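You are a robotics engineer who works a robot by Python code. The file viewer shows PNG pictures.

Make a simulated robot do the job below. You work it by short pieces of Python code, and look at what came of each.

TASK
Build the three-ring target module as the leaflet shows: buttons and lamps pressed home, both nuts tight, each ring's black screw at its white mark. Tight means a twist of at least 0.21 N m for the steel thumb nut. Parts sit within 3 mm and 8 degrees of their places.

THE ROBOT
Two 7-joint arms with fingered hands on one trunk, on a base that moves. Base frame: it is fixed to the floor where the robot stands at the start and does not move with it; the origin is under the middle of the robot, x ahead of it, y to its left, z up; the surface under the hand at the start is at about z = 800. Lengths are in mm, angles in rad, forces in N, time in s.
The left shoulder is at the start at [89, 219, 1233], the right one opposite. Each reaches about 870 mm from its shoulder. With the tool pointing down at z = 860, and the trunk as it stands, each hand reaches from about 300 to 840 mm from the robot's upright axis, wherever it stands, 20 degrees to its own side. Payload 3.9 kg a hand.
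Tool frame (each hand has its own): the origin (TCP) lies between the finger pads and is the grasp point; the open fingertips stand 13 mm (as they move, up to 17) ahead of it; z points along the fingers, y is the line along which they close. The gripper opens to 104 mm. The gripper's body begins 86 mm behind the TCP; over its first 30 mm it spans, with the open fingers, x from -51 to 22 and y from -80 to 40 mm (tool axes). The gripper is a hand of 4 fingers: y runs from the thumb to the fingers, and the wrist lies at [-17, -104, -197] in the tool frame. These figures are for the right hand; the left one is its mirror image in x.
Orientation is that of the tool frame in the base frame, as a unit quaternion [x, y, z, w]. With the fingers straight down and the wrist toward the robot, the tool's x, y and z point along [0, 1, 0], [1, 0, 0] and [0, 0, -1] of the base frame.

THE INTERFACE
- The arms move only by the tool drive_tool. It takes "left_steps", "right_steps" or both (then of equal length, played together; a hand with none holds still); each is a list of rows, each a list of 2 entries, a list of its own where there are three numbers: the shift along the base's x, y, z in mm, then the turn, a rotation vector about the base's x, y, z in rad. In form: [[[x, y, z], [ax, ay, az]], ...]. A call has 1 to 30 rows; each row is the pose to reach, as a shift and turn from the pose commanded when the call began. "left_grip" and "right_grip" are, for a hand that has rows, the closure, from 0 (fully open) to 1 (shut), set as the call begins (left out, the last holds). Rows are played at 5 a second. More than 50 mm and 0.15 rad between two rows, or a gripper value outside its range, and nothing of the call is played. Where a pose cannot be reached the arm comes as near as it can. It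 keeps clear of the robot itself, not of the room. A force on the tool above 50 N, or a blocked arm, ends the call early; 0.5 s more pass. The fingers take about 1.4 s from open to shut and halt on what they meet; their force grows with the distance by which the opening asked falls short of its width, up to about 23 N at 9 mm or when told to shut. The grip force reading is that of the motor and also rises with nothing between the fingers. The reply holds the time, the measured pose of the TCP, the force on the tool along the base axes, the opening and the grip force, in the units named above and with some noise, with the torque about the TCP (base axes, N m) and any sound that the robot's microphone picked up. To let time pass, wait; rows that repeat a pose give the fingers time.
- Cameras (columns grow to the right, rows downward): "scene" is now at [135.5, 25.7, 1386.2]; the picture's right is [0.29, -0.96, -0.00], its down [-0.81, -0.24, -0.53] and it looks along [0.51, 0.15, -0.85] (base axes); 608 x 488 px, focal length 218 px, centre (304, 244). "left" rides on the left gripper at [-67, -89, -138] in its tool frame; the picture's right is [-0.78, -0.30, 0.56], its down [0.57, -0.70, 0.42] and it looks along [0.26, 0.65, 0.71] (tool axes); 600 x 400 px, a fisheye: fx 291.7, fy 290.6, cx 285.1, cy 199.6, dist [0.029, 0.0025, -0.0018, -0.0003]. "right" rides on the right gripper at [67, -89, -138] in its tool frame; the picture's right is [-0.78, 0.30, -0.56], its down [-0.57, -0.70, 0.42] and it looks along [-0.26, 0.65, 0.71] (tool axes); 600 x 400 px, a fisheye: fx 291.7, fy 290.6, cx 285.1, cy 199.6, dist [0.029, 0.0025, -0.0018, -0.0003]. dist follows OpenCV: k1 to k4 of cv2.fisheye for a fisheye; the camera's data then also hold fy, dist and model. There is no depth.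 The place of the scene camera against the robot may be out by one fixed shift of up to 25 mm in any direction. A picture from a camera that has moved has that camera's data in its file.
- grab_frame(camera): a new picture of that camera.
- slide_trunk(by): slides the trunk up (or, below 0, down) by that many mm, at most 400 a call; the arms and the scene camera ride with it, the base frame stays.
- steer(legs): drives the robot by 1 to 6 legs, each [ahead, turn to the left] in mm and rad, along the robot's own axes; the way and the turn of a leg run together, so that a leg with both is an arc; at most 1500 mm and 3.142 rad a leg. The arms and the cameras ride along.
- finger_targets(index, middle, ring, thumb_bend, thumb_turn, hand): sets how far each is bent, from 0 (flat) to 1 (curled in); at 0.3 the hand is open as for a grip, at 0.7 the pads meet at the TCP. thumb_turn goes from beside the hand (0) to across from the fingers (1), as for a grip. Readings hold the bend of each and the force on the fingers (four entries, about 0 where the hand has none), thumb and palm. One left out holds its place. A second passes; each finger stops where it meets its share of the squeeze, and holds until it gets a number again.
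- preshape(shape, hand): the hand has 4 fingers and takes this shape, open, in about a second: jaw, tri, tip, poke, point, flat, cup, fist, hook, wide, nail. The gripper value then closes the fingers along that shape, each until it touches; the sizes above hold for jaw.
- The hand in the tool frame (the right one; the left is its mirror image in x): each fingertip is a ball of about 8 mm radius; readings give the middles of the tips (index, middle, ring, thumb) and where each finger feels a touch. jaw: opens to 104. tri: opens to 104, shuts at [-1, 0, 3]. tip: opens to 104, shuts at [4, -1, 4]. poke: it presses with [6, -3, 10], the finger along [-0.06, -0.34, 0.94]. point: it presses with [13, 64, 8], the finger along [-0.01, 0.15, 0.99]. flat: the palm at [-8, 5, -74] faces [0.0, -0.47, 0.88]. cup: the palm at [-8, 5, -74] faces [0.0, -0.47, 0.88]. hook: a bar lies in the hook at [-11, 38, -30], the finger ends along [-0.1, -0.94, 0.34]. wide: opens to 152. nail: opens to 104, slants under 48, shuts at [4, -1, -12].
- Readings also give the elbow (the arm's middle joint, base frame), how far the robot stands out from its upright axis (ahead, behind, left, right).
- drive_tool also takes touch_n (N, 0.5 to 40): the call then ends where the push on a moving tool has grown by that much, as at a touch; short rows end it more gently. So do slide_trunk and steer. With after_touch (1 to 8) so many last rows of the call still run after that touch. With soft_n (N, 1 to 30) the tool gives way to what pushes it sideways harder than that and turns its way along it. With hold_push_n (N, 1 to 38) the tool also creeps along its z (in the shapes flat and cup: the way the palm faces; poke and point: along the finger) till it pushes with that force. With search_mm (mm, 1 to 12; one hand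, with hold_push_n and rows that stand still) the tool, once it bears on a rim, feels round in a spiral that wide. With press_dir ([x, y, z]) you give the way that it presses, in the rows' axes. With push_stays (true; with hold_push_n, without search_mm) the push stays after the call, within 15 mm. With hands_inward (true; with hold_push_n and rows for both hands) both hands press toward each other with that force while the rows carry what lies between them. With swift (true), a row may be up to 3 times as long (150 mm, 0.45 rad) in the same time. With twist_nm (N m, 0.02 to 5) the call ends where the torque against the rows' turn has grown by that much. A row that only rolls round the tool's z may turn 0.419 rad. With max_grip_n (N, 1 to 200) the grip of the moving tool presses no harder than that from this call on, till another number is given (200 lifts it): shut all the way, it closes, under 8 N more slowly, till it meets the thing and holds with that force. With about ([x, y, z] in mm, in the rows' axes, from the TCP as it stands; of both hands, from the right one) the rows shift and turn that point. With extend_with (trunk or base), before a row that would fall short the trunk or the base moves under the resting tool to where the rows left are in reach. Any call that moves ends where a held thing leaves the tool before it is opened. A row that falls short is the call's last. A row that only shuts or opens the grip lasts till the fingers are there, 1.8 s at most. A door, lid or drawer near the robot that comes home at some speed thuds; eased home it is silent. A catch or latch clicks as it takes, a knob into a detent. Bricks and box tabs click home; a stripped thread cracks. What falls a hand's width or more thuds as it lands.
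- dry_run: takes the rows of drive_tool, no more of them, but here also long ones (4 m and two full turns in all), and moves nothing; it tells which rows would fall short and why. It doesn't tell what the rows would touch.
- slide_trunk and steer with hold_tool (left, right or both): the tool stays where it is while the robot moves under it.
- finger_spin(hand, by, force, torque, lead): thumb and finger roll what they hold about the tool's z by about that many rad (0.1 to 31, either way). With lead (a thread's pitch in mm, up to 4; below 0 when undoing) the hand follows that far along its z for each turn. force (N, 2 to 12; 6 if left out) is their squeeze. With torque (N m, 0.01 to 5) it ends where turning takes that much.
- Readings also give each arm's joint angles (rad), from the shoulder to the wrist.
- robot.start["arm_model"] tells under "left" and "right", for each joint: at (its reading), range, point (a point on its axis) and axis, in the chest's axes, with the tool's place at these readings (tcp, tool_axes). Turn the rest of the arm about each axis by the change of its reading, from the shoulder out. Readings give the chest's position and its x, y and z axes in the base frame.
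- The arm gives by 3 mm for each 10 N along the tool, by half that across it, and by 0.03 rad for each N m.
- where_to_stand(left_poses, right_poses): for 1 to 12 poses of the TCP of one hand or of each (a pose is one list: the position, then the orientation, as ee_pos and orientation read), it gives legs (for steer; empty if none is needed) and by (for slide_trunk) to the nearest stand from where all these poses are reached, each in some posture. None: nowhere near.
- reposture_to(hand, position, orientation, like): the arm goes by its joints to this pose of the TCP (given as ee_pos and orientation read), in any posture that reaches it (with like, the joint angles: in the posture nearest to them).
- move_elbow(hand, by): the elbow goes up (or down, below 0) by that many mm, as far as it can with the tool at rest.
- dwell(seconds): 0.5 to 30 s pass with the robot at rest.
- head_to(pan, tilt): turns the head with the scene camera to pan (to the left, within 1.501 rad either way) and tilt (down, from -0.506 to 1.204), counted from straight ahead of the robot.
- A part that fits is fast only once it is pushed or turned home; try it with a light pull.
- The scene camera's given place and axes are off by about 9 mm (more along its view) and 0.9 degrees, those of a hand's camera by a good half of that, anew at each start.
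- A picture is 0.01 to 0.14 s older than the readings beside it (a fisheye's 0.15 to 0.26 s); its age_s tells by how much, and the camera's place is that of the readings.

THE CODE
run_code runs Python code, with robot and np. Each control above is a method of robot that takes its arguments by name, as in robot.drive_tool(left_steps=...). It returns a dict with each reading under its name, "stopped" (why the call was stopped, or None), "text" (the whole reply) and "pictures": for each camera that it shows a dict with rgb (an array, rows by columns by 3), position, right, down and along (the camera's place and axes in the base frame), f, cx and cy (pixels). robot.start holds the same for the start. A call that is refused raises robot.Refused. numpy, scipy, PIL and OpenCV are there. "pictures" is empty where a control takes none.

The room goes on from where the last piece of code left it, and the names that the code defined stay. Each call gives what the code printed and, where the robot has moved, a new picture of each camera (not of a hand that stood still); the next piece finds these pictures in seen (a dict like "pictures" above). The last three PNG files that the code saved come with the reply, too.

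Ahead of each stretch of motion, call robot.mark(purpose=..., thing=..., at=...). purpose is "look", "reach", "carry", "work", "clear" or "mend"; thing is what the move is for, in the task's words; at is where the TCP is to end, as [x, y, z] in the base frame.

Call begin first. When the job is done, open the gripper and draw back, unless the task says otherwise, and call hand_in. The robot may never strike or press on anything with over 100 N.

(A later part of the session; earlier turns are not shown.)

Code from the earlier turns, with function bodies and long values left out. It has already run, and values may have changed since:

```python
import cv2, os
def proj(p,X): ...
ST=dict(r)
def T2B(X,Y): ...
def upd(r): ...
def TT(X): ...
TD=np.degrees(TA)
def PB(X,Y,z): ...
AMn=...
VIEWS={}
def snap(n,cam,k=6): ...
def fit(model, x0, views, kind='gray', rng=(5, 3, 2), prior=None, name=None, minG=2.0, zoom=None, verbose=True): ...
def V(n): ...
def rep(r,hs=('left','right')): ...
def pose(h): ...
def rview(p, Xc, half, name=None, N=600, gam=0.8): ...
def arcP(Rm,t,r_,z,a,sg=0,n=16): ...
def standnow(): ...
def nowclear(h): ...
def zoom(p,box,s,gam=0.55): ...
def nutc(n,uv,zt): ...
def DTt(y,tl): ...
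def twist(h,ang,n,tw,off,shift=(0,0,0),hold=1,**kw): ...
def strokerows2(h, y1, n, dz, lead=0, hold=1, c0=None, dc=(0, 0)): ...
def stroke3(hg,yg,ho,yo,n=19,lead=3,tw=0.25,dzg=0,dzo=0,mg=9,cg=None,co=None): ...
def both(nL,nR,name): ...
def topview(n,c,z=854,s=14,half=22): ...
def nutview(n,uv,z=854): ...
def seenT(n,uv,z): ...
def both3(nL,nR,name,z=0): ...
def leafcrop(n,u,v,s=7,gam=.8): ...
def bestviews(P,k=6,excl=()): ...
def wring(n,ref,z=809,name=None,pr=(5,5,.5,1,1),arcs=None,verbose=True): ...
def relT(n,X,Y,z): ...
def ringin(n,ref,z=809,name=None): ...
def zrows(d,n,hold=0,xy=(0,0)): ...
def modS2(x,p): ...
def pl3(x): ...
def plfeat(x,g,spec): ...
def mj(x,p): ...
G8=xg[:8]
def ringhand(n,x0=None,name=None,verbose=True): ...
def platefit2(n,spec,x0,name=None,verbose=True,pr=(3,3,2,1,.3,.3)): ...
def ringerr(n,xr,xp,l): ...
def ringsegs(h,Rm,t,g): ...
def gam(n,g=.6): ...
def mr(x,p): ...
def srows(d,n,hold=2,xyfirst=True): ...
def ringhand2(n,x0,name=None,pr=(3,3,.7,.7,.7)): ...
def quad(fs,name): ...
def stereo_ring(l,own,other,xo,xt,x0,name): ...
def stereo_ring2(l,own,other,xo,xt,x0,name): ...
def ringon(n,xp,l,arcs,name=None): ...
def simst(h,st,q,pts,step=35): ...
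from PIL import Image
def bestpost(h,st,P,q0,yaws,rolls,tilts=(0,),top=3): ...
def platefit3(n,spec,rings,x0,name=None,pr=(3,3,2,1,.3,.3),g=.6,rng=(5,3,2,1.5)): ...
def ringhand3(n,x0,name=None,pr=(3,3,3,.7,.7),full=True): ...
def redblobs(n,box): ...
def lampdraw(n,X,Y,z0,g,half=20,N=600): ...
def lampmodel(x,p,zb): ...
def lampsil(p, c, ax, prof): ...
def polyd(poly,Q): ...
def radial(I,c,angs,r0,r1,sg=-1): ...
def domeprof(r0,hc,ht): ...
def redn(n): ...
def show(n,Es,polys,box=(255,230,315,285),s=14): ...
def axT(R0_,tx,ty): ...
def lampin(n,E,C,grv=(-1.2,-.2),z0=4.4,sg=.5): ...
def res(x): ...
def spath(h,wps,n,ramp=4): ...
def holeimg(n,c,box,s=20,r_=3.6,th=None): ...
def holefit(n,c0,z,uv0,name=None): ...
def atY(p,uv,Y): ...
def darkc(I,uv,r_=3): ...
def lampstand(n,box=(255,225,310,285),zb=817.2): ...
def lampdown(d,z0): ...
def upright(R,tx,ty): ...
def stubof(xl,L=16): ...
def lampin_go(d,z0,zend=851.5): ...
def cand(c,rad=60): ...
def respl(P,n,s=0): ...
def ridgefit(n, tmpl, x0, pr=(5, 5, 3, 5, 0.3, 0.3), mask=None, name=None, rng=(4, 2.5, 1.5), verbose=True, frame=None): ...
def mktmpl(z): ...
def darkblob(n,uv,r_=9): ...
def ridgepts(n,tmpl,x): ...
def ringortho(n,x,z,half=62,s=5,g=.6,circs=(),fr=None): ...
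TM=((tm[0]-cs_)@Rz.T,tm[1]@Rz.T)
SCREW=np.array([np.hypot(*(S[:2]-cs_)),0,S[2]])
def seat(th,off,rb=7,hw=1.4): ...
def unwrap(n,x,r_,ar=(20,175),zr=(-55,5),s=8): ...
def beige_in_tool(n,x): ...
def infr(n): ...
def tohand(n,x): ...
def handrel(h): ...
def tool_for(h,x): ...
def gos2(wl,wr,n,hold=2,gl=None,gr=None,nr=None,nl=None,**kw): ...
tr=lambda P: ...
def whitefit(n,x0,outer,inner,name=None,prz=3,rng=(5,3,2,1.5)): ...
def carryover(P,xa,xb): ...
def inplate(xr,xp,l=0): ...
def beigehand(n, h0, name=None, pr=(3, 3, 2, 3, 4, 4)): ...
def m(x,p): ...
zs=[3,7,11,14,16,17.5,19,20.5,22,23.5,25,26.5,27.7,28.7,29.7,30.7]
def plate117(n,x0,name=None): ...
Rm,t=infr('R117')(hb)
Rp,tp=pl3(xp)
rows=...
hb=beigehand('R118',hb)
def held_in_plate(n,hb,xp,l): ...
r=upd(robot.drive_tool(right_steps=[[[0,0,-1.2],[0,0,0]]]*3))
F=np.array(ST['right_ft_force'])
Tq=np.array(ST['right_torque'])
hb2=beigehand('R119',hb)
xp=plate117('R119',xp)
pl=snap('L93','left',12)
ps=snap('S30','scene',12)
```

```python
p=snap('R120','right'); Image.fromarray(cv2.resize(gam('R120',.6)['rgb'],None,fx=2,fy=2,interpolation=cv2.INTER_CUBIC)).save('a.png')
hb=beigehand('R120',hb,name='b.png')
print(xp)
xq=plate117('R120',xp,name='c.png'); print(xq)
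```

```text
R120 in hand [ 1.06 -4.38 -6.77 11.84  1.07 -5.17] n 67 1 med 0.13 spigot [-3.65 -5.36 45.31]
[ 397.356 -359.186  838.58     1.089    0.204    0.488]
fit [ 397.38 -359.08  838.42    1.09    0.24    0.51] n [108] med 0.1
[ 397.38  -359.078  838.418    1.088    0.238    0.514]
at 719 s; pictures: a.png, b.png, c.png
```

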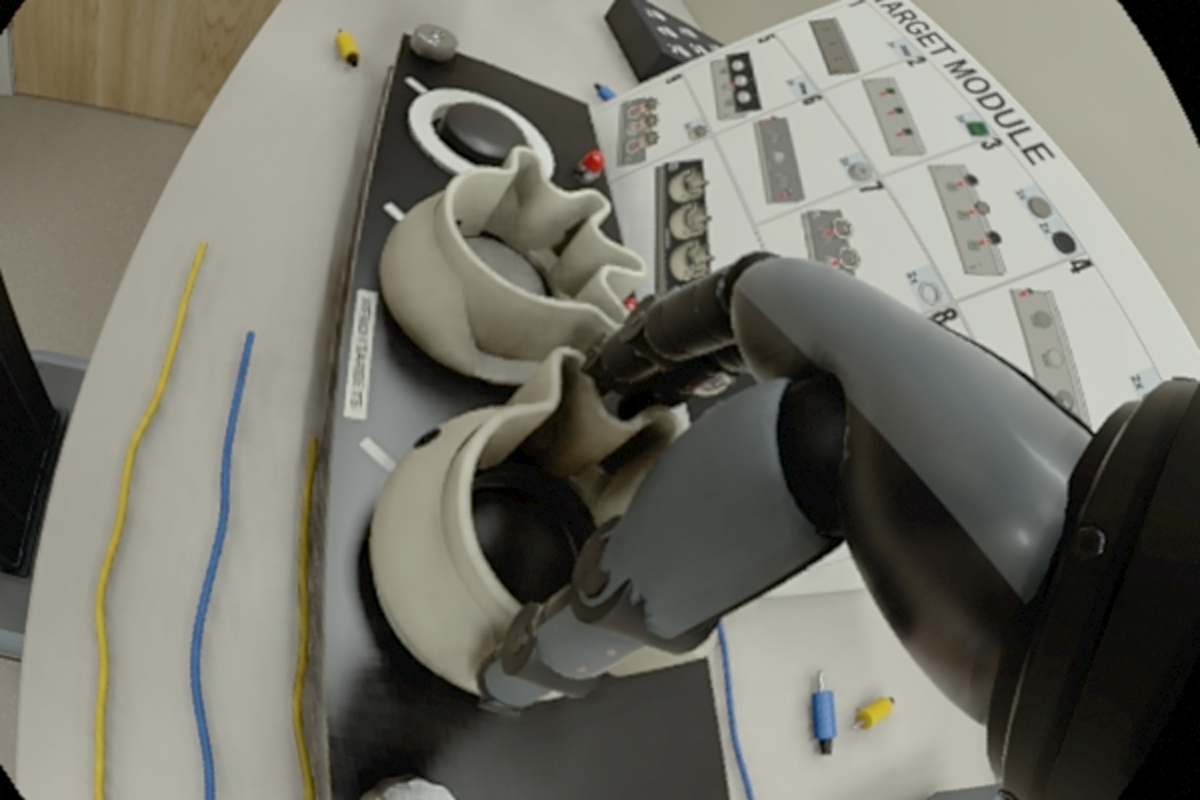

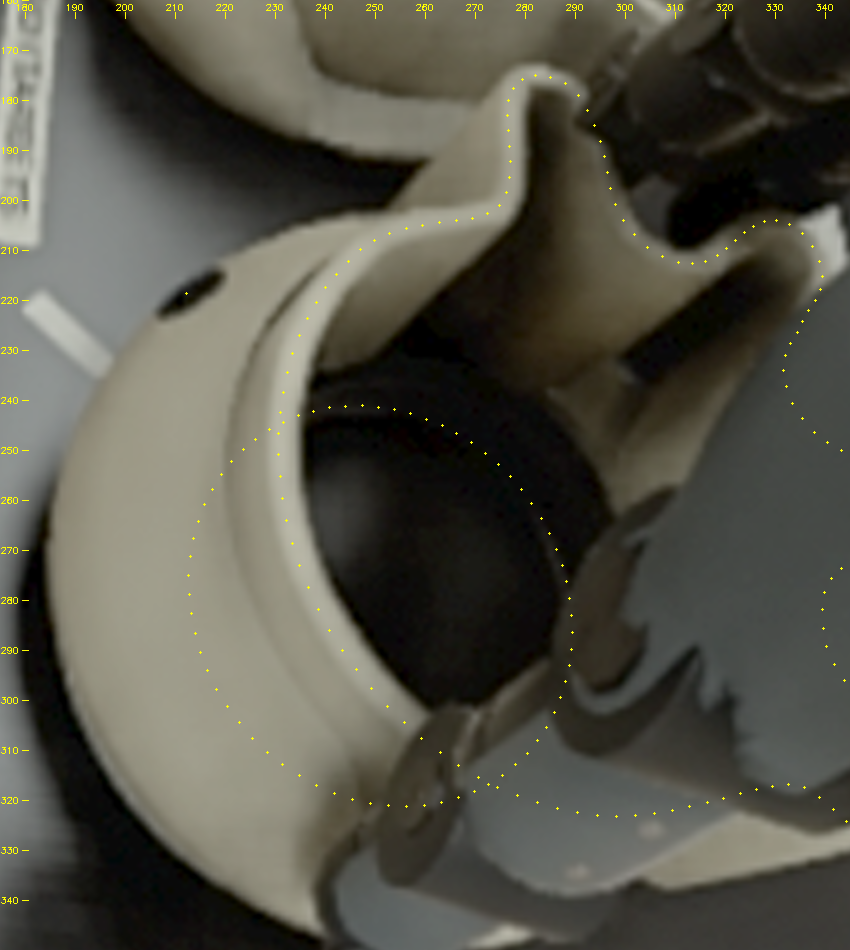

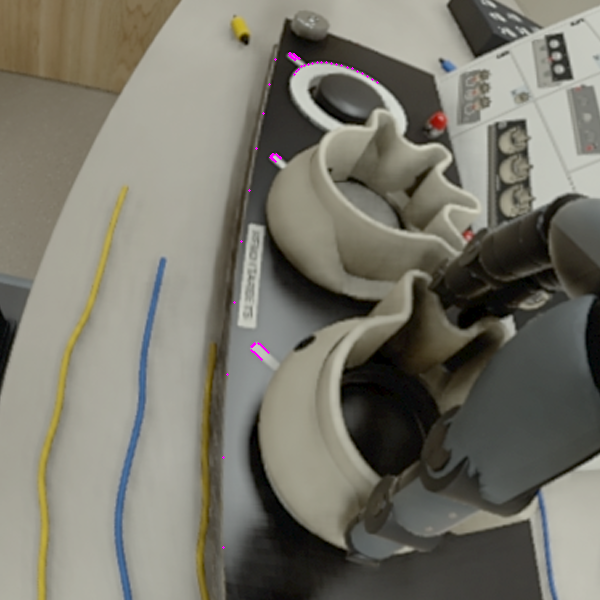

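```python
held_in_plate('R120',hb,xq,-125); xp=xq
p0,_=pose('right')
robot.mark(purpose='carry',thing='beige ring (right)',at=(p0+[0,0,-11]).round().tolist())
r=upd(robot.drive_tool(right_steps=[[[0,0,0],[0,0,0]]]*3,hold_push_n=5,search_mm=2.5,press_dir=[0,0,-1])); rep(r,('right',))
print(r['text'][-600:])
snap('R121','right'); hb2=beigehand('R121',hb,name='b.png'); xq=plate117('R121',xp+np.r_[0,0,0,0,0,0],name='c.png'); held_in_plate('R121',hb2,xq,-125)
```

```text
rim in plate [-0.9  0.8 57.3] spigot [0.1 0.3 5. ] screw dir 140.8 tilt [-1.   0.5]
t 722.1 stopped: stopped in row 3 (right hand): it sank and bears again, or is held from two sides; the commanded pose is now the measured one
  right T [ 400.6 -480.6  876.6] yawT 63.8 tiltT [-3.2  3.6] F [ 0.5 -1.6  0.2] Tq [ 0.    0.   -0.02] gap 88.3 gf 10.3 [2.7, 2.8, 0.0, 0.1, 6.1, 0.0]
  >> the right tool went since the first touch: [-0.1, -1.6, -11.4]
-0.461, -0.267]
right_elbow: [374.2, -725.6, 1249.3]
right joints allow a turn about the tool's z of: [2.094, -4.189]
the right tool went since the first touch: [-0.1, -1.6, -11.4]
trunk travel left (down, up): [-794.0, 146.0]
robot x, y, heading: [153.3, -267.4, 0.269]
stands out: [391.0, 237.0, 574.0, 571.0]
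chest position: [152.1, -270.9, 1341.5]
chest axes: [[0.9633, 0.2683, -0.0001], [-0.2683, 0.9633, 0.0002], [0.0001, -0.0002, 1.0]]
head pan, tilt: [-0.351, 1.098]
stopped in row 3 (right hand): it sank and bears again, or is held from two sides; the commanded pose is now the measured one
R121 in hand [ 3.02 -4.3  -9.68 13.75  2.77 -3.38] n 71 1 med 0.22 spigot [-0.06 -6.83 42.47]
fit [ 396.48 -358.83  838.49    1.12   -0.03    0.45] n [110] med 0.07
rim in plate [-2.6  0.4 47.6] spigot [-3.4  0.1 -4.7] screw dir 139.0 tilt [0.8 0.4]
at 722 s; pictures: scene, right, b.png, c.png
```

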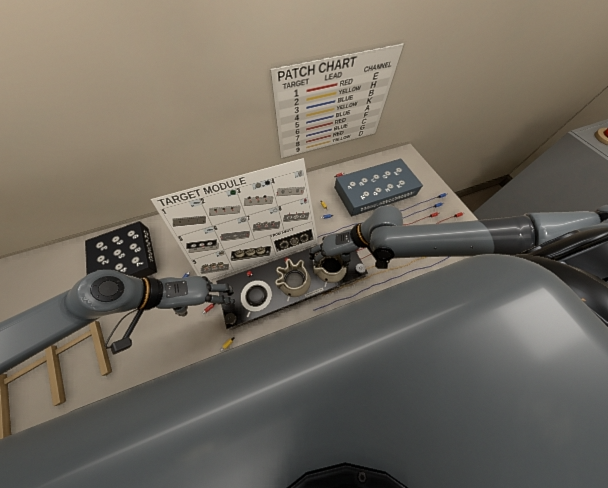

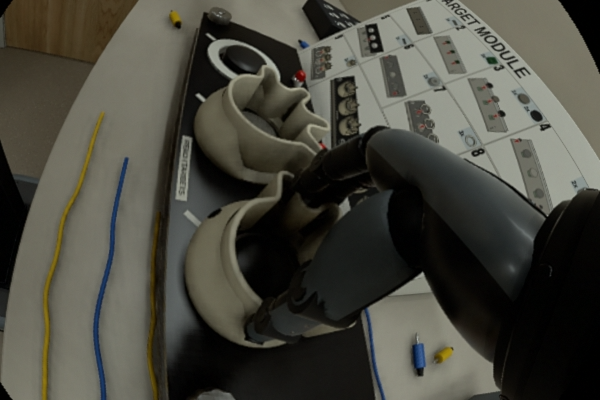

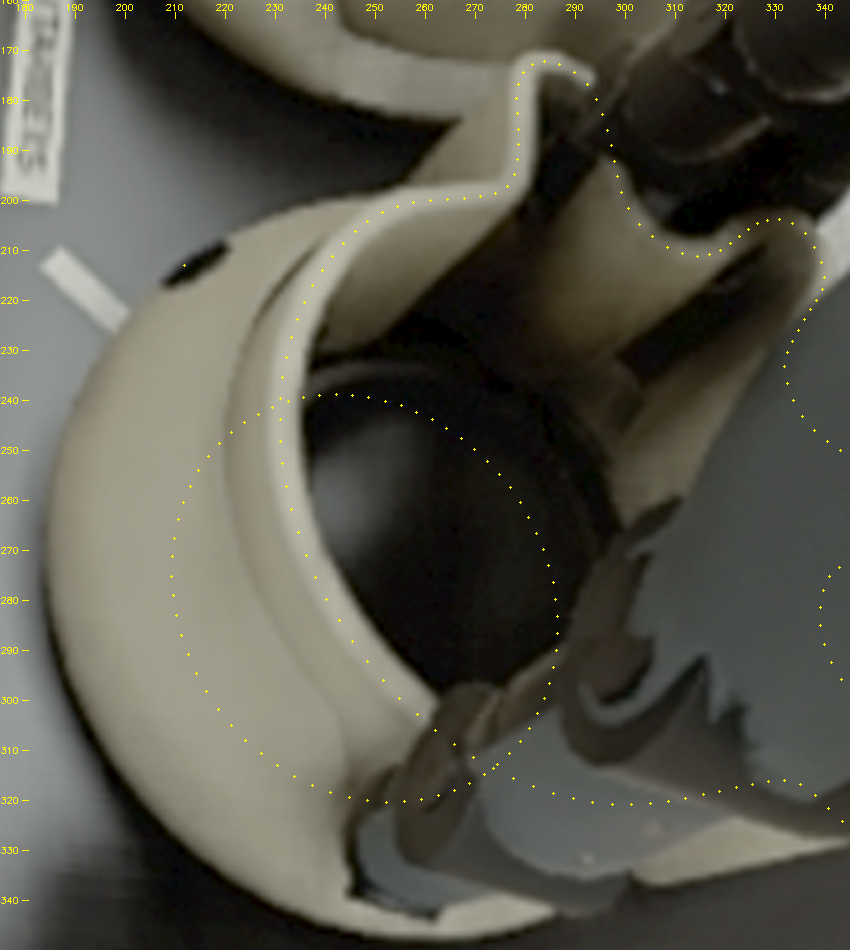

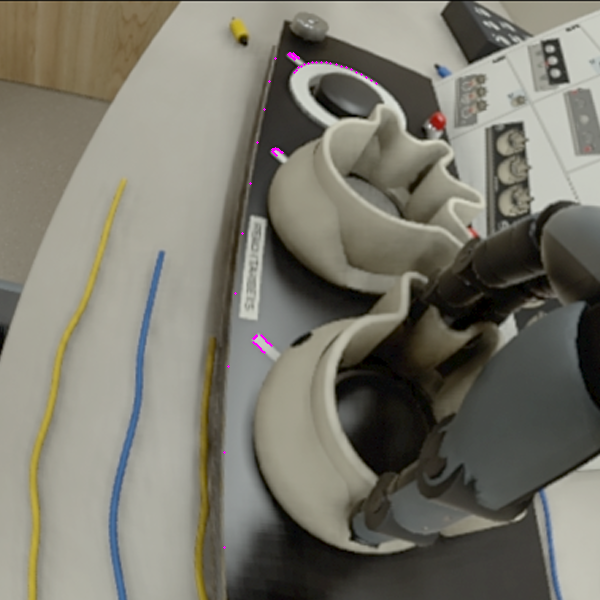

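```python
xp=xq
Rp,tp=pl3(xp); c=tp+Rp.apply([0,-125,45.8]); cT=TT(c); print(cT)
xr=ridgefit('R121',TM,[cT[0],cT[1],cT[2],141,xp[4],xp[5]],pr=(3,3,3,4,.3,.3),rng=(6,4,2,1.5),name='b.png'); inplate(xr,xp,-125)
# screw direction from dark blob
p=V('R121'); Rm,t=pl3(xr); sv=darkblob('R121',proj(p,t+Rm.apply(SCREW)),9); sv=darkblob('R121',sv+.5,9); print(sv,proj(p,t+Rm.apply(SCREW)),SCREW)
cm=tp+Rp.apply([0,0,45.8]); cmT=TT(cm)
xm=ridgefit('R121',TM,[cmT[0],cmT[1],cmT[2],142,xp[4],xp[5]],pr=(3,3,3,4,.3,.3),rng=(6,4,2,1.5),name='c.png'); inplate(xm,xp,0)
```

```text
[ 399.3 -483.8  884.3]
R121 rim [ 397.01 -483.01  885.95  140.12    0.41    0.37] n 72 med 0.2
rim in plate [-2.3  0.8 47.4] screw dir 139.0 tilt [-0.5  0.5]
[214.292 212.902] [212.729 213.567] [ 48.333   0.    -26.632]
R121 rim [ 395.72 -359.06  884.    143.24   -0.09    0.46] n 138 med 0.11
rim in plate [-1.1 -0.2 45.5] screw dir 142.1 tilt [-0.9  0.2]
at 722 s; pictures: b.png, c.png
```

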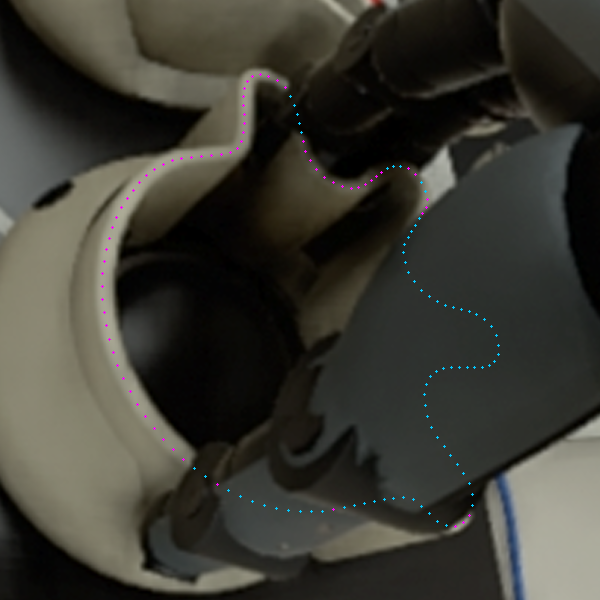

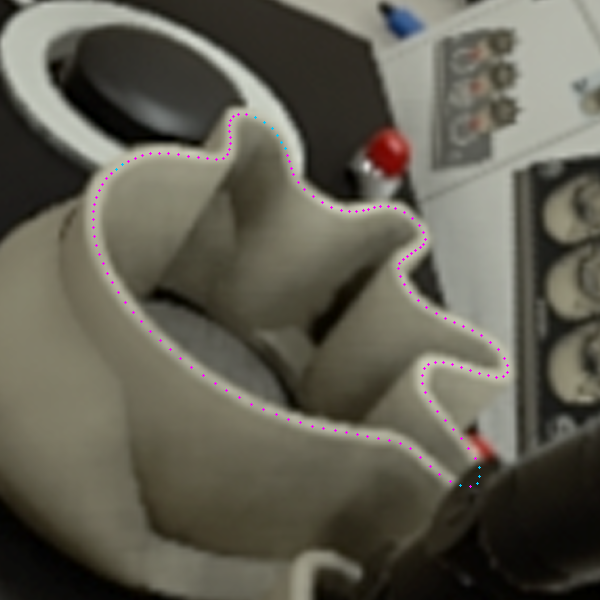

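```python
p0,R0=pose('right')
robot.mark(purpose='clear',thing='beige ring (right)',at=(p0+[0,0,60]).round().tolist())
rows=[[[0,0,0],[0,0,0]]]*3+srows((0,0,60),6,hold=2)
r=upd(robot.drive_tool(right_steps=rows,right_grip=0)); rep(r,('right',))
snap('R122','right'); Image.fromarray(cv2.resize(gam('R122',.6)['rgb'],None,fx=2,fy=2,interpolation=cv2.INTER_CUBIC)).save('a.png')
xq=plate117('R122',xp,name='c.png')
Rp,tp=pl3(xq); c=tp+Rp.apply([0,-125,45.8]); cT=TT(c)
xr=ridgefit('R122',TM,[cT[0],cT[1],cT[2],141,xq[4],xq[5]],pr=(3,3,3,4,2,2),rng=(6,4,2,1.5),name='b.png'); inplate(xr,xq,-125)
print({k:v for k,v in robot.start.items() if k not in ('pictures','text','arm_model')})
```

```text
t 725.6 stopped: None
  right T [ 400.7 -480.4  936.3] yawT 63.8 tiltT [-3.3  3.2] F [-0.1 -0.2 -0.4] Tq [ 0.03 -0.02  0.04] gap 103.4 gf 0.1 [0.0, 0.0, 0.1, 0.0, 0.0, 0.0]
fit [ 396.98 -358.57  839.08    1.38   -0.03   -1.17] n [118] med 0.12
R122 rim [ 397.55 -483.95  885.15  142.44   -0.24   -0.03] n 99 med 0.1
rim in plate [-1.5 -0.4 46. ] screw dir 141.1 tilt [ 1.  -0.2]
{'stopped': None, 't': 0.0, 'left_ee_pos': [562.6, 42.3, 1130.6], 'left_orientation': [0.707, 0.707, 0.0, 0.001], 'left_ft_force': [-0.5, -0.3, 0.2], 'left_torque': [0.05, 0.0, -0.01], 'left_finger_gap': 103.7, 'left_finger_force': 0.0, 'left_shape': 'jaw', 'left_bend': [0.3, 0.3, 0.3, 0.3, 0.98], 'left_finger forces': [0.0, 0.0, 0.1, 0.0, 0.1, 0.0], 'left_fingertips': [[-12.3, 59.1, 2.7], [11.6, 60.5, 3.8], [35.3, 60.0, 0.2], [-0.6, -60.0, 0.6]], 'left_joint angles': [1.236, 0.866, -0.916, 2.091, 0.942, -1.689, 1.321], 'left_elbow': [337.8, 369.2, 1210.6], 'right_ee_pos': [466.5, -387.5, 1024.5], 'right_orientation': [0.708, 0.706, 0.0, 0.0], 'right_ft_force': [-0.3, 0.7, -0.1], 'right_torque': [0.01, -0.02, -0.01], 'right_finger_gap':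 103.5, 'right_finger_force': 0.1, 'right_shape': 'jaw', 'right_bend': [0.3, 0.3, 0.3, 0.3, 0.98], 'right_finger forces': [0.1, 0.0, 0.0, 0.0, 0.0, 0.0], 'right_fingertips': [[12.1, 59.3, 2.7], [-11.0, 59.5, 4.3], [-35.8, 58.6, 0.0], [0.4, -60.1, 1.0]], 'right_joint angles': [-0.005, 2.532, -0.641, 2.292, 0.414, -0.009, 1.874], 'right_elbow': [94.6, -404.5, 1444.3], 'trunk travel left (down, up)': [-673.0, 267.0], 'robot x, y, heading': [1.3, 3.3, 0.002], 'stands out': [640.0, 235.0, 437.0, 487.0], 'chest position': [1.2, -0.0, 1219.5], 'chest axes': [[1.0, 0.0, -0.0002], [0.0, 1.0, 0.0001], [0.0002, -0.0001, 1.0]], 'head pan, tilt': [0.291, 1.011]}
at 726 s; pictures: scene, right, a.png, c.png, b.png
```

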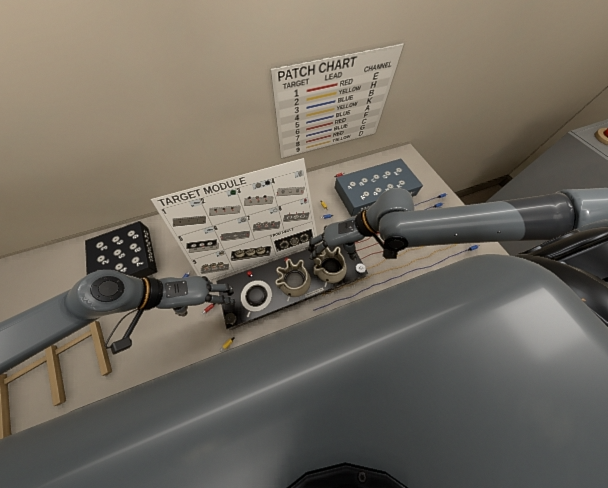

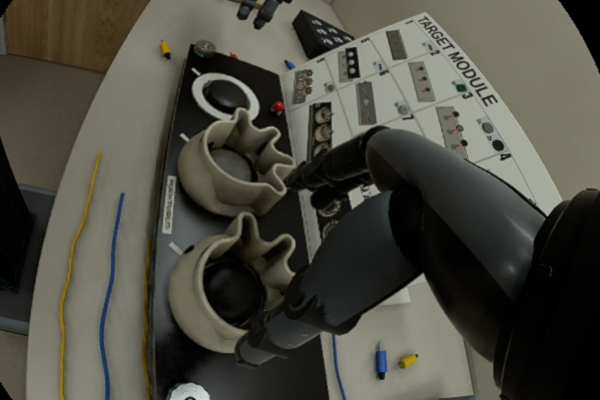

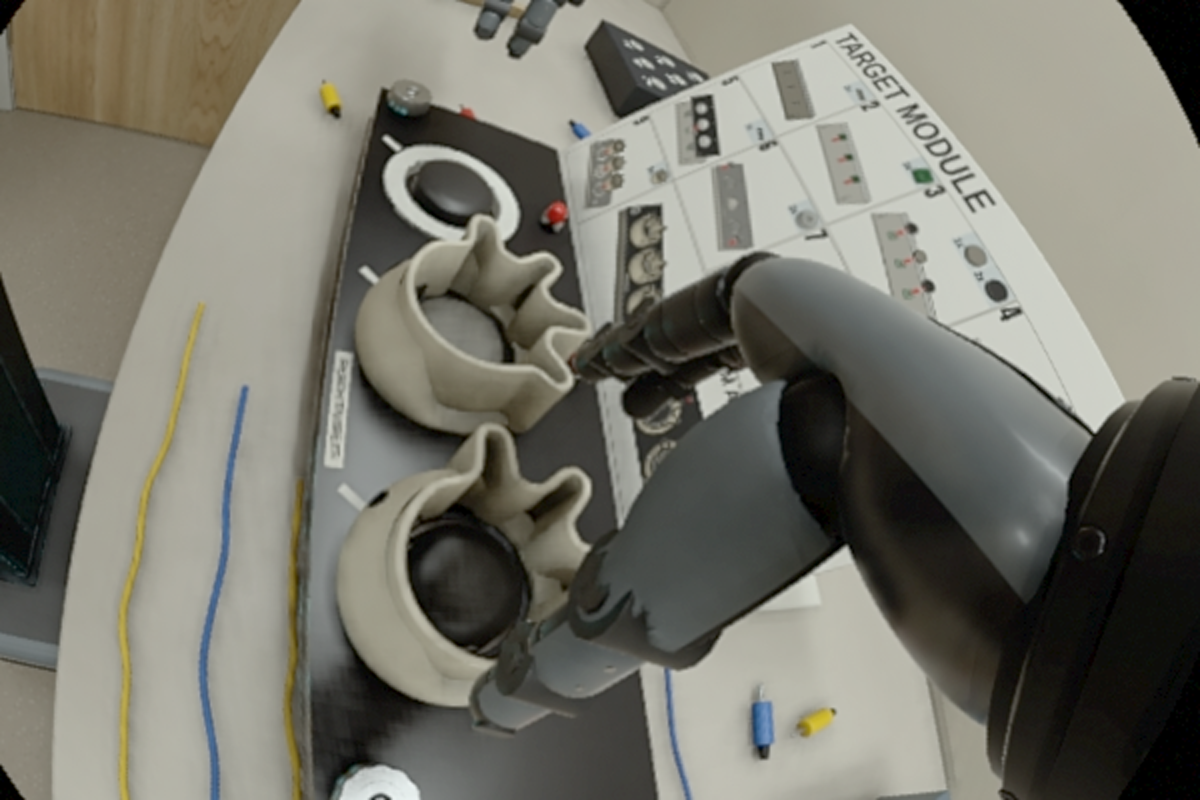

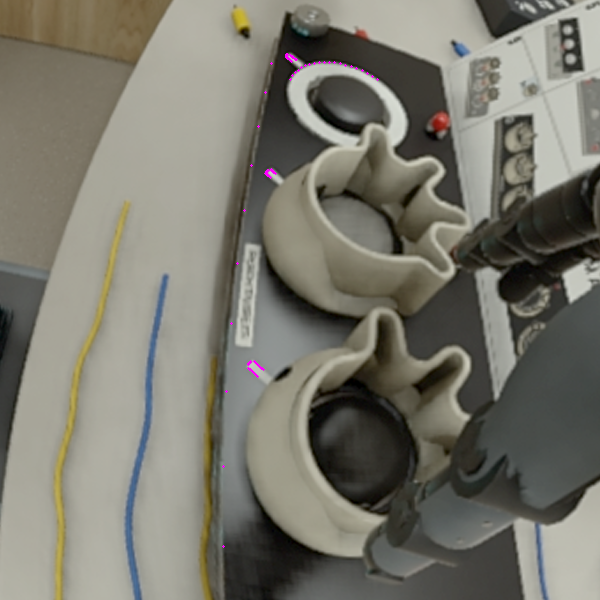

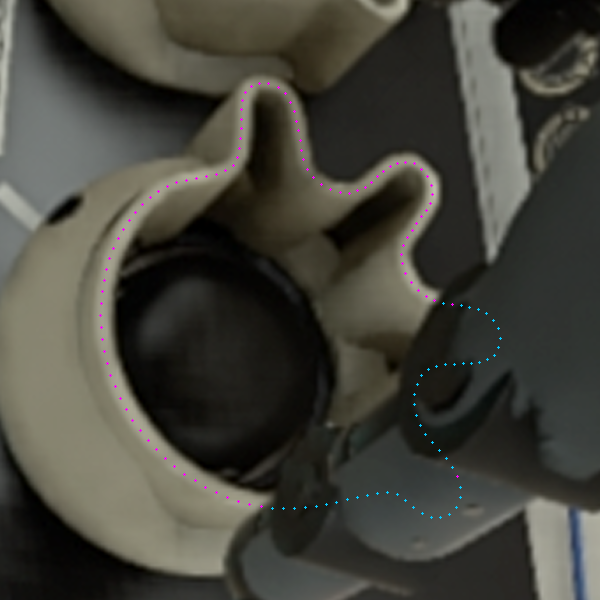

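```python
xp=xq
c=PB(-955,450,30); cs=cand(c,60); print(cs)
ims=[]
for d,n in cs[:6]:
    ims.append(cv2.putText(rview(V(n),c,500,N=400,gam=.7),n,(5,20),0,.7,(255,0,0),2))
while len(ims)%3: ims.append(np.zeros((400,400,3),np.uint8))
Image.fromarray(np.vstack([np.hstack(ims[i:i+3]) for i in range(0,len(ims),3)])).save('a.png')
sc=[n for d,n in cs if n[0]=='S']; print(sc)
if sc: Image.fromarray(cv2.resize(gam(sc[0],.7)['rgb'],None,fx=2,fy=2,interpolation=cv2.INTER_CUBIC)).save('b.png'); print(TT(V(sc[0])['position']))
```

```text
[(np.float64(5.97791111460374), 'L43'), (np.float64(6.102564945667237), 'R6'), (np.float64(6.135127282513037), 'R5'), (np.float64(6.206969840633855), 'L53'), (np.float64(6.225696991617403), 'L44'), (np.float64(6.2502547608127115), 'L54'), (np.float64(6.275140706157629), 'R79'), (np.float64(6.276146159275629), 'R78'), (np.float64(6.307002663649075), 'R77'), (np.float64(6.329770512348587), 'R8'), (np.float64(6.55881166919996), 'R105'), (np.float64(6.589102932653496), 'R57'), (np.float64(6.640359570240941), 'R58'), (np.float64(6.650744848543869), 'R28'), (np.float64(6.670119389037578), 'R56'), (np.float64(6.718219550239549), 'R46'), (np.float64(6.721553766615152), 'R47'), (np.float64(6.724189273664892), 'R45'), (np.float64(6.7243085847392505), 'R48'), (np.float64(6.745436887331582), 'R54'), (np.float64(6.746800785543213), 'R55'), (np.float64(6.752448210164271), 'R53'), (np.float64(6.768488082743489), 'R52'), (np.float64(6.852648578728675), 'R35'), (np.float64(6.854282243806002), 'R49'), (np.float64(6.854706634896507), 'R50'), (np.float64(6.856177829727262), 'R43'), (np.float64(6.857589999365876), 'R41'), (np.float64(6.857860087495263), 'R37'), (np.float64(6.861341394547729), 'R34'), (np.float64(6.863982576969028), 'R42'), (np.float64(6.864332026445079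), 'R44'), (np.float64(6.864340952118657), 'R40'), (np.float64(6.872413371695665), 'R36')]
[]
at 726 s; pictures: a.png
```

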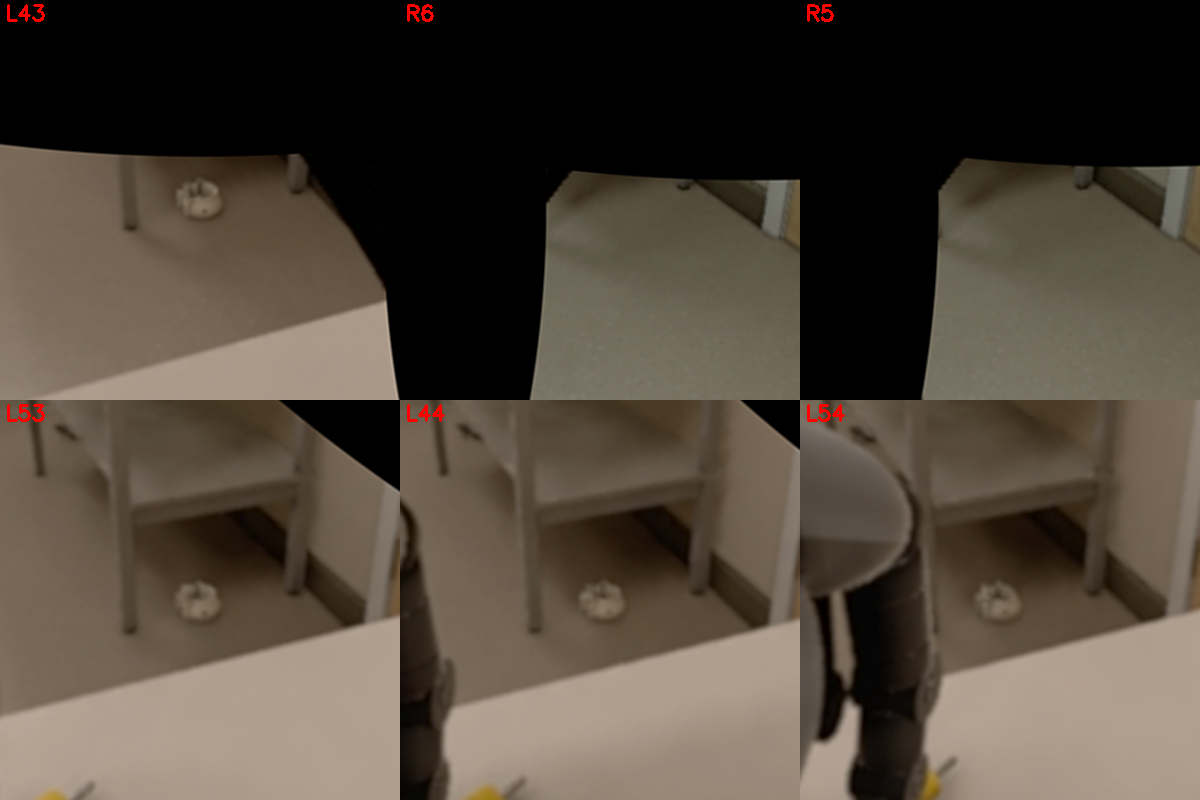

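```python
print([n for n in VIEWS if n[0]=='S'])
for n in VIEWS:
    if n[0]=='S':
        p=V(n); a=p['along']; print(n,TT(p['position']),np.round(np.degrees(np.arctan2(a[1],a[0]))-TD),np.round(np.degrees(np.arcsin(a[2]))))
def wide(n,name):
    Image.fromarray(cv2.resize(gam(n,.65)['rgb'],None,fx=2,fy=2,interpolation=cv2.INTER_CUBIC)).save(name)
wide('L53','a.png')
c2=PB(-900,-400,0); print([n for d,n in cand(c2,200)])
c3=PB(-500,200,0); print([n for d,n in cand(c3,200)])
```

```text
['S0', 'S1', 'S3', 'S4', 'S7', 'S8', 'S9', 'S10', 'S11', 'S12', 'S13', 'S14', 'S15', 'S16', 'S17', 'S18', 'S19', 'S20', 'S21', 'S22', 'S23', 'S24', 'S25', 'S26', 'S27', 'S28', 'S29', 'S30']
S0 [ 121.3   -1.3 1392.7] 1.0 -58.0
S1 [ 106.4  -71.8 1409.9] -50.0 -46.0
S3 [ 102.7   49.1 1397.7] 41.0 -54.0
S4 [ 184.2 -317.3 1446.4] -23.0 -63.0
S7 [ 184.  -317.1 1442.8] -23.0 -63.0
S8 [ 185.2 -315.6 1470.5] -21.0 -63.0
S9 [ 187.5 -315.7 1478.6] -21.0 -63.0
S10 [ 187.6 -315.4 1477.1] -21.0 -63.0
S11 [ 187.6 -315.8 1477.1] -21.0 -63.0
S12 [ 188.1 -316.3 1477.7] -21.0 -63.0
S13 [ 188.1 -316.2 1477.7] -21.0 -63.0
S14 [ 188.1 -316.2 1477.7] -21.0 -63.0
S15 [ 188.1 -316.2 1477.7] -21.0 -63.0
S16 [ 188.2 -316.2 1477.7] -21.0 -63.0
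S17 [ 187.5 -316.2 1477.9] -21.0 -63.0
S18 [ 187.6 -315.9 1477.5] -21.0 -63.0
S19 [ 187.5 -315.8 1484.9] -21.0 -63.0
S20 [ 187.8 -316.2 1484.9] -21.0 -63.0
S21 [ 187.4 -315.9 1497.9] -21.0 -63.0
S22 [ 187.6 -315.9 1497.5] -21.0 -63.0
S23 [ 187.6 -316.  1497.5] -21.0 -63.0
S24 [ 187.5 -316.  1498. ] -21.0 -63.0
S25 [ 187.5 -316.  1500. ] -21.0 -63.0
S26 [ 312.1 -316.3 1499.9] -21.0 -63.0
S27 [ 312.6 -316.3 1504. ] -21.0 -63.0
S28 [ 189.9 -315.2 1506.3] -21.0 -63.0
S29 [ 185.8 -315.7 1506.7] -21.0 -63.0
S30 [ 184.8 -315.5 1507.6] -20.0 -63.0
['R46', 'R47', 'R48', 'R45', 'R54', 'R55', 'R53', 'R52', 'L69', 'L61', 'L60', 'L90', 'L89', 'R34', 'R35', 'L88', 'R43', 'R41', 'R44', 'R40', 'R42', 'L87', 'L91', 'L43', 'R49', 'R50', 'R37', 'R36', 'L54', 'L44', 'L53', 'L70', 'L72', 'L71', 'L74', 'L73', 'L80', 'L78', 'L75', 'L76', 'L77', 'L79', 'L3', 'L2']
['L43', 'R6', 'R5', 'L53', 'L44', 'L54', 'R79', 'R78', 'R77', 'R8', 'R96', 'R95', 'R94', 'R15', 'R38', 'R10', 'R105', 'R57', 'R30', 'R33', 'R31', 'R32', 'R29', 'R103', 'R51', 'R56', 'R58', 'R28', 'R102', 'R46', 'R47', 'R45', 'R48', 'R54', 'R55', 'R53', 'R52', 'L2', 'R49', 'R50', 'R37', 'R36', 'R43', 'R104', 'R41', 'R35', 'R40', 'R42', 'R44', 'R34', 'R27', 'R26', 'R4', 'R3', 'R12', 'R11', 'R25', 'R2', 'R24', 'R22', 'R19', 'R23', 'R20', 'R21', 'R16', 'R17', 'R18', 'R14', 'R13']
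at 726 s; pictures: a.png
```

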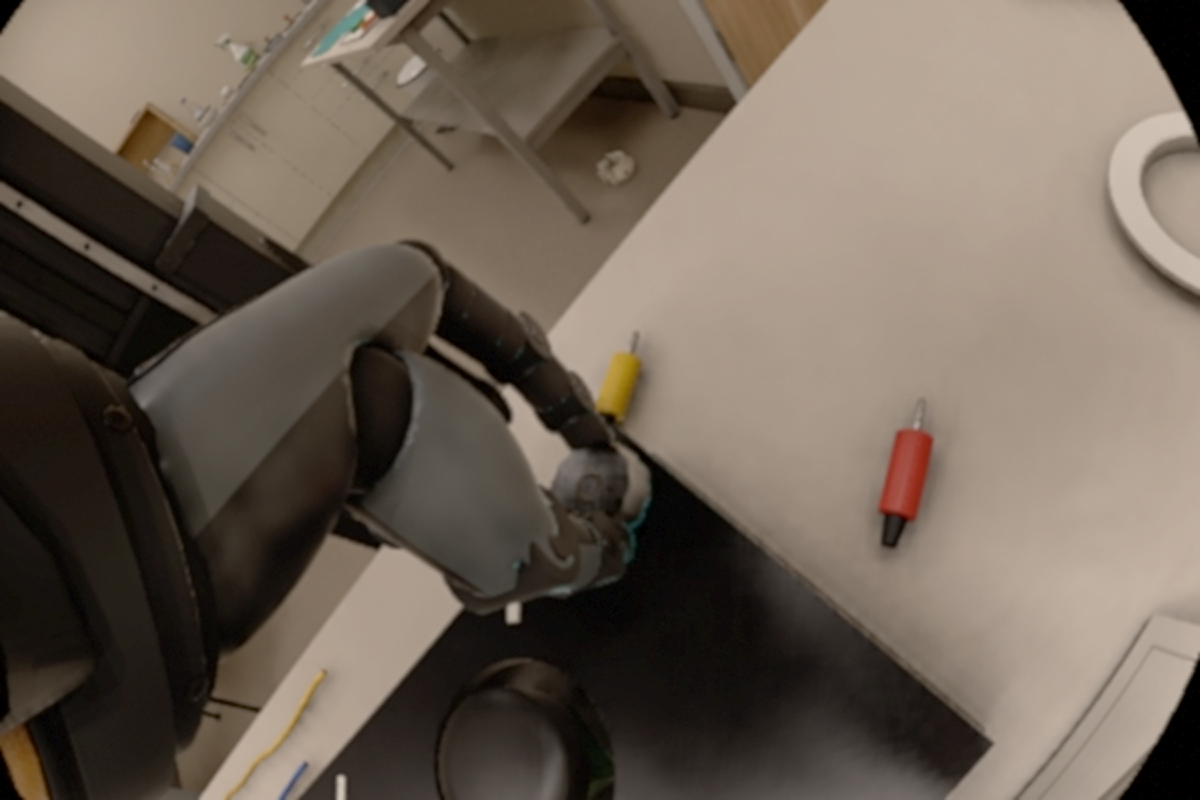

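```python
def pano(n,az=(60,300),el=(-70,15),s=4):
    p=gam(n,.65); A,E=np.meshgrid(np.radians(np.arange(az[1],az[0],-1/s)+TD),np.radians(np.arange(el[1],el[0],-1/s)))
    P=p['position']+1000*np.stack([np.cos(E)*np.cos(A),np.cos(E)*np.sin(A),np.sin(E)],-1); uv=proj(p,P).astype(np.float32)
    im=cv2.remap(p['rgb'],uv[...,0],uv[...,1],cv2.INTER_CUBIC); im[((P-p['position'])@p['along'])<50]=0
    for a in range(az[0],az[1],20): cv2.putText(im,str(a),(int((az[1]-a)*s)-12,12),0,.4,(0,255,255),1)
    return cv2.putText(im,n+str(TT(p['position']).round()),(5,35),0,.5,(255,0,0),1)
Image.fromarray(np.vstack([pano(n,s=5,el=(-55,15)) for n in ['L53','R46','L69']])).save('a.png')
Image.fromarray(np.vstack([pano(n,s=5,el=(-55,15)) for n in ['L90','R57','L3']])).save('b.png')
```

```text
at 726 s; pictures: a.png, b.png
```

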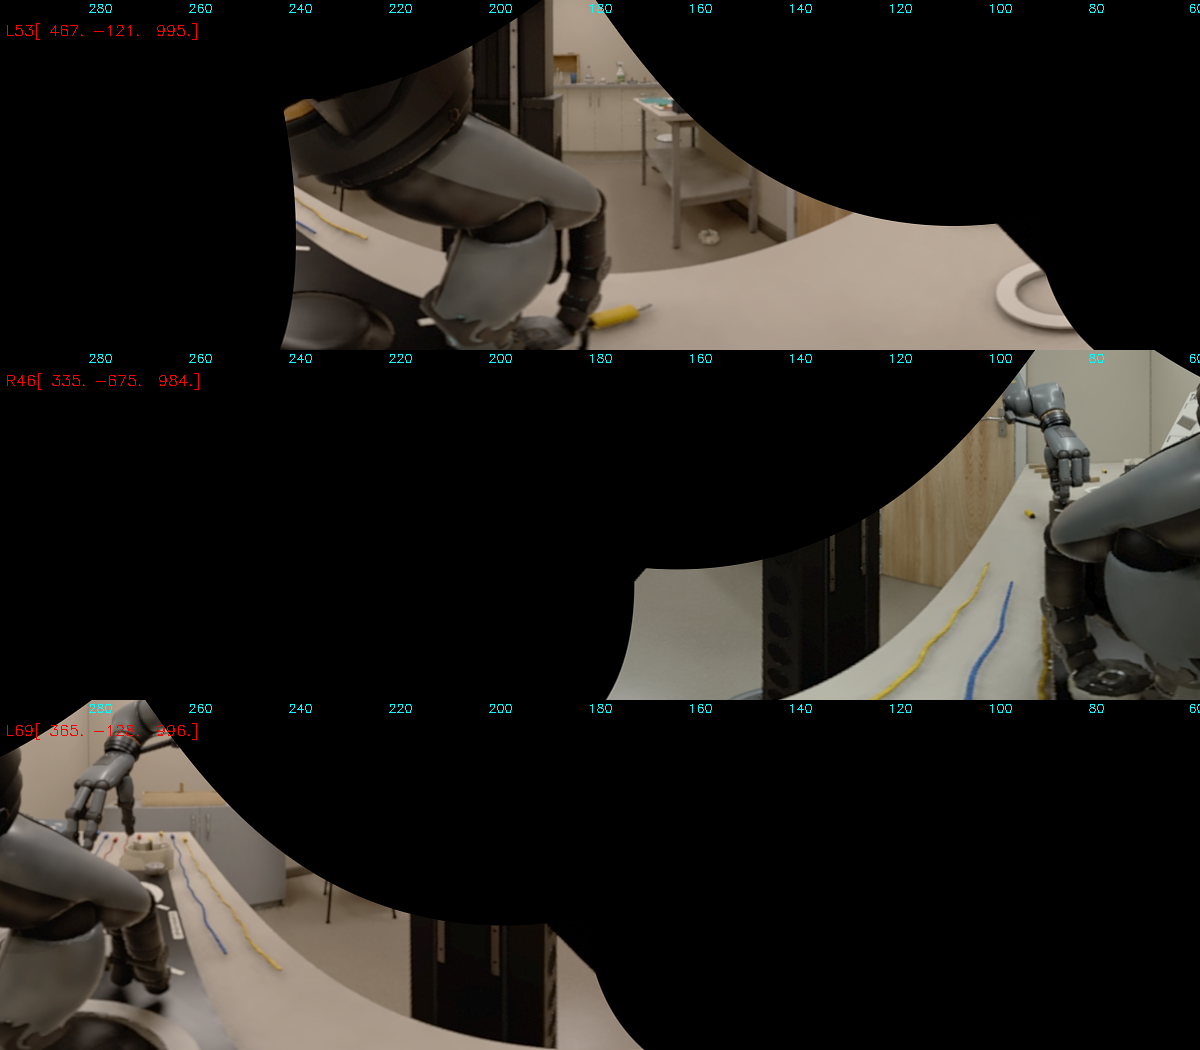

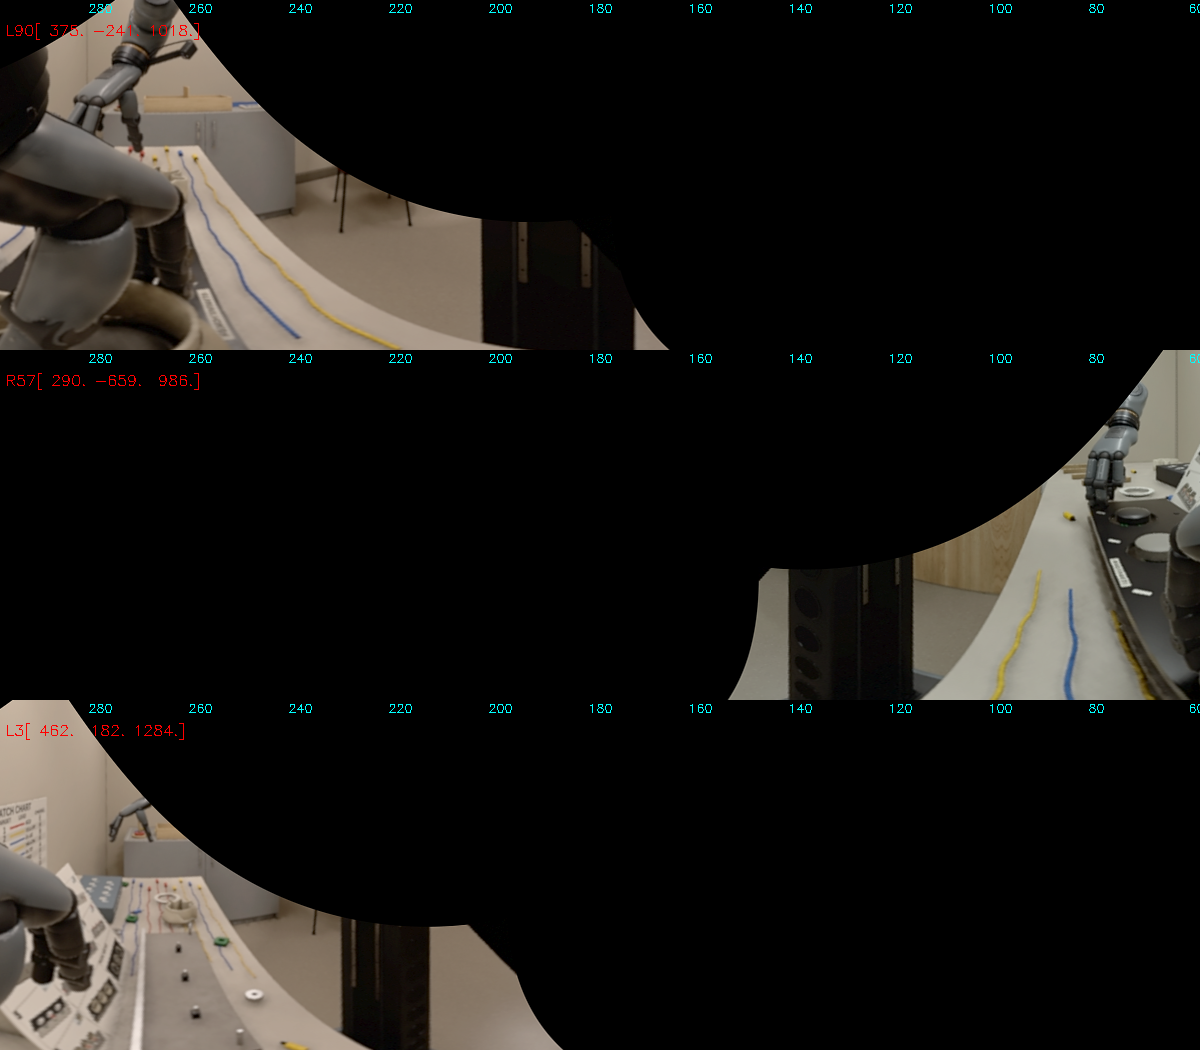

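```python
c=PB(-955,450,30)
ims=[rview(V(n),c,110,N=400,gam=.7) for n in ['L43','L53','L54']]
Image.fromarray(np.hstack(ims)).save('a.png')
# vertical plane X=-930 ortho from L53 / L44
def vplane(n,X,Yr,zr,s=1):
    p=gam(n,.65); Y,Z=np.meshgrid(np.arange(Yr[0],Yr[1],1/s),np.arange(zr[1],zr[0],-1/s)); x,y=T2B(np.full_like(Y,X),Y); uv=proj(p,np.stack([x,y,Z],-1)).astype(np.float32)
    im=cv2.remap(p['rgb'],uv[...,0],uv[...,1],cv2.INTER_CUBIC)
    for z in range(0,zr[1],100): cv2.putText(im,str(z),(2,int((zr[1]-z)*s)+4),0,.4,(0,255,255),1); cv2.line(im,(35,int((zr[1]-z)*s)),(50,int((zr[1]-z)*s)),(0,255,255))
    for y in range(int(np.ceil(Yr[0]/100))*100,Yr[1],100): cv2.putText(im,str(y),(int((y-Yr[0])*s)-12,im.shape[0]-5),0,.4,(0,255,255),1)
    return im
Image.fromarray(np.hstack([vplane(n,-935,(100,900),(-60,1100),.75) for n in ['L53','L44']])).save('b.png')
m=AMn['right']; print(m['pt'].round(),m['tcp'].round(),m['rg'].round(2))
nowclear('left'); nowclear('right'); print(standnow())
```

```text
[[  70. -153.    0.]
 [  70. -223.    0.]
 [  70. -272.   71.]
 [  94. -403.  227.]
 [ 176. -424.  151.]
 [ 361. -404.    1.]
 [ 394. -404.  -43.]] [ 466. -388. -195.] [[-1.15  2.97]
 [-0.4   2.57]
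 [-2.57  2.57]
 [ 0.03  2.51]
 [-2.86  2.86]
 [-2.01  2.01]
 [-3.    3.  ]]
left [0.314, 1.506, -1.065, 2.068, -1.234, 0.616, 1.758] elbow [ 204.5  205.5 1308.3] [('ringf/L', 153), ('mid/L', 159), ('thumb/L', 168)]
right [0.014, 1.496, -0.827, 2.436, 1.054, -0.485, -0.175] elbow [ 162.9 -809.5 1297.1] [('ringf/L', 133), ('mid/L', 140), ('palm/L', 153)]
(np.float64(72.78087420547243), np.float64(-301.8036354152931), np.float64(-0.18714353710337406), 1341.5)
at 726 s; pictures: a.png, b.png
```

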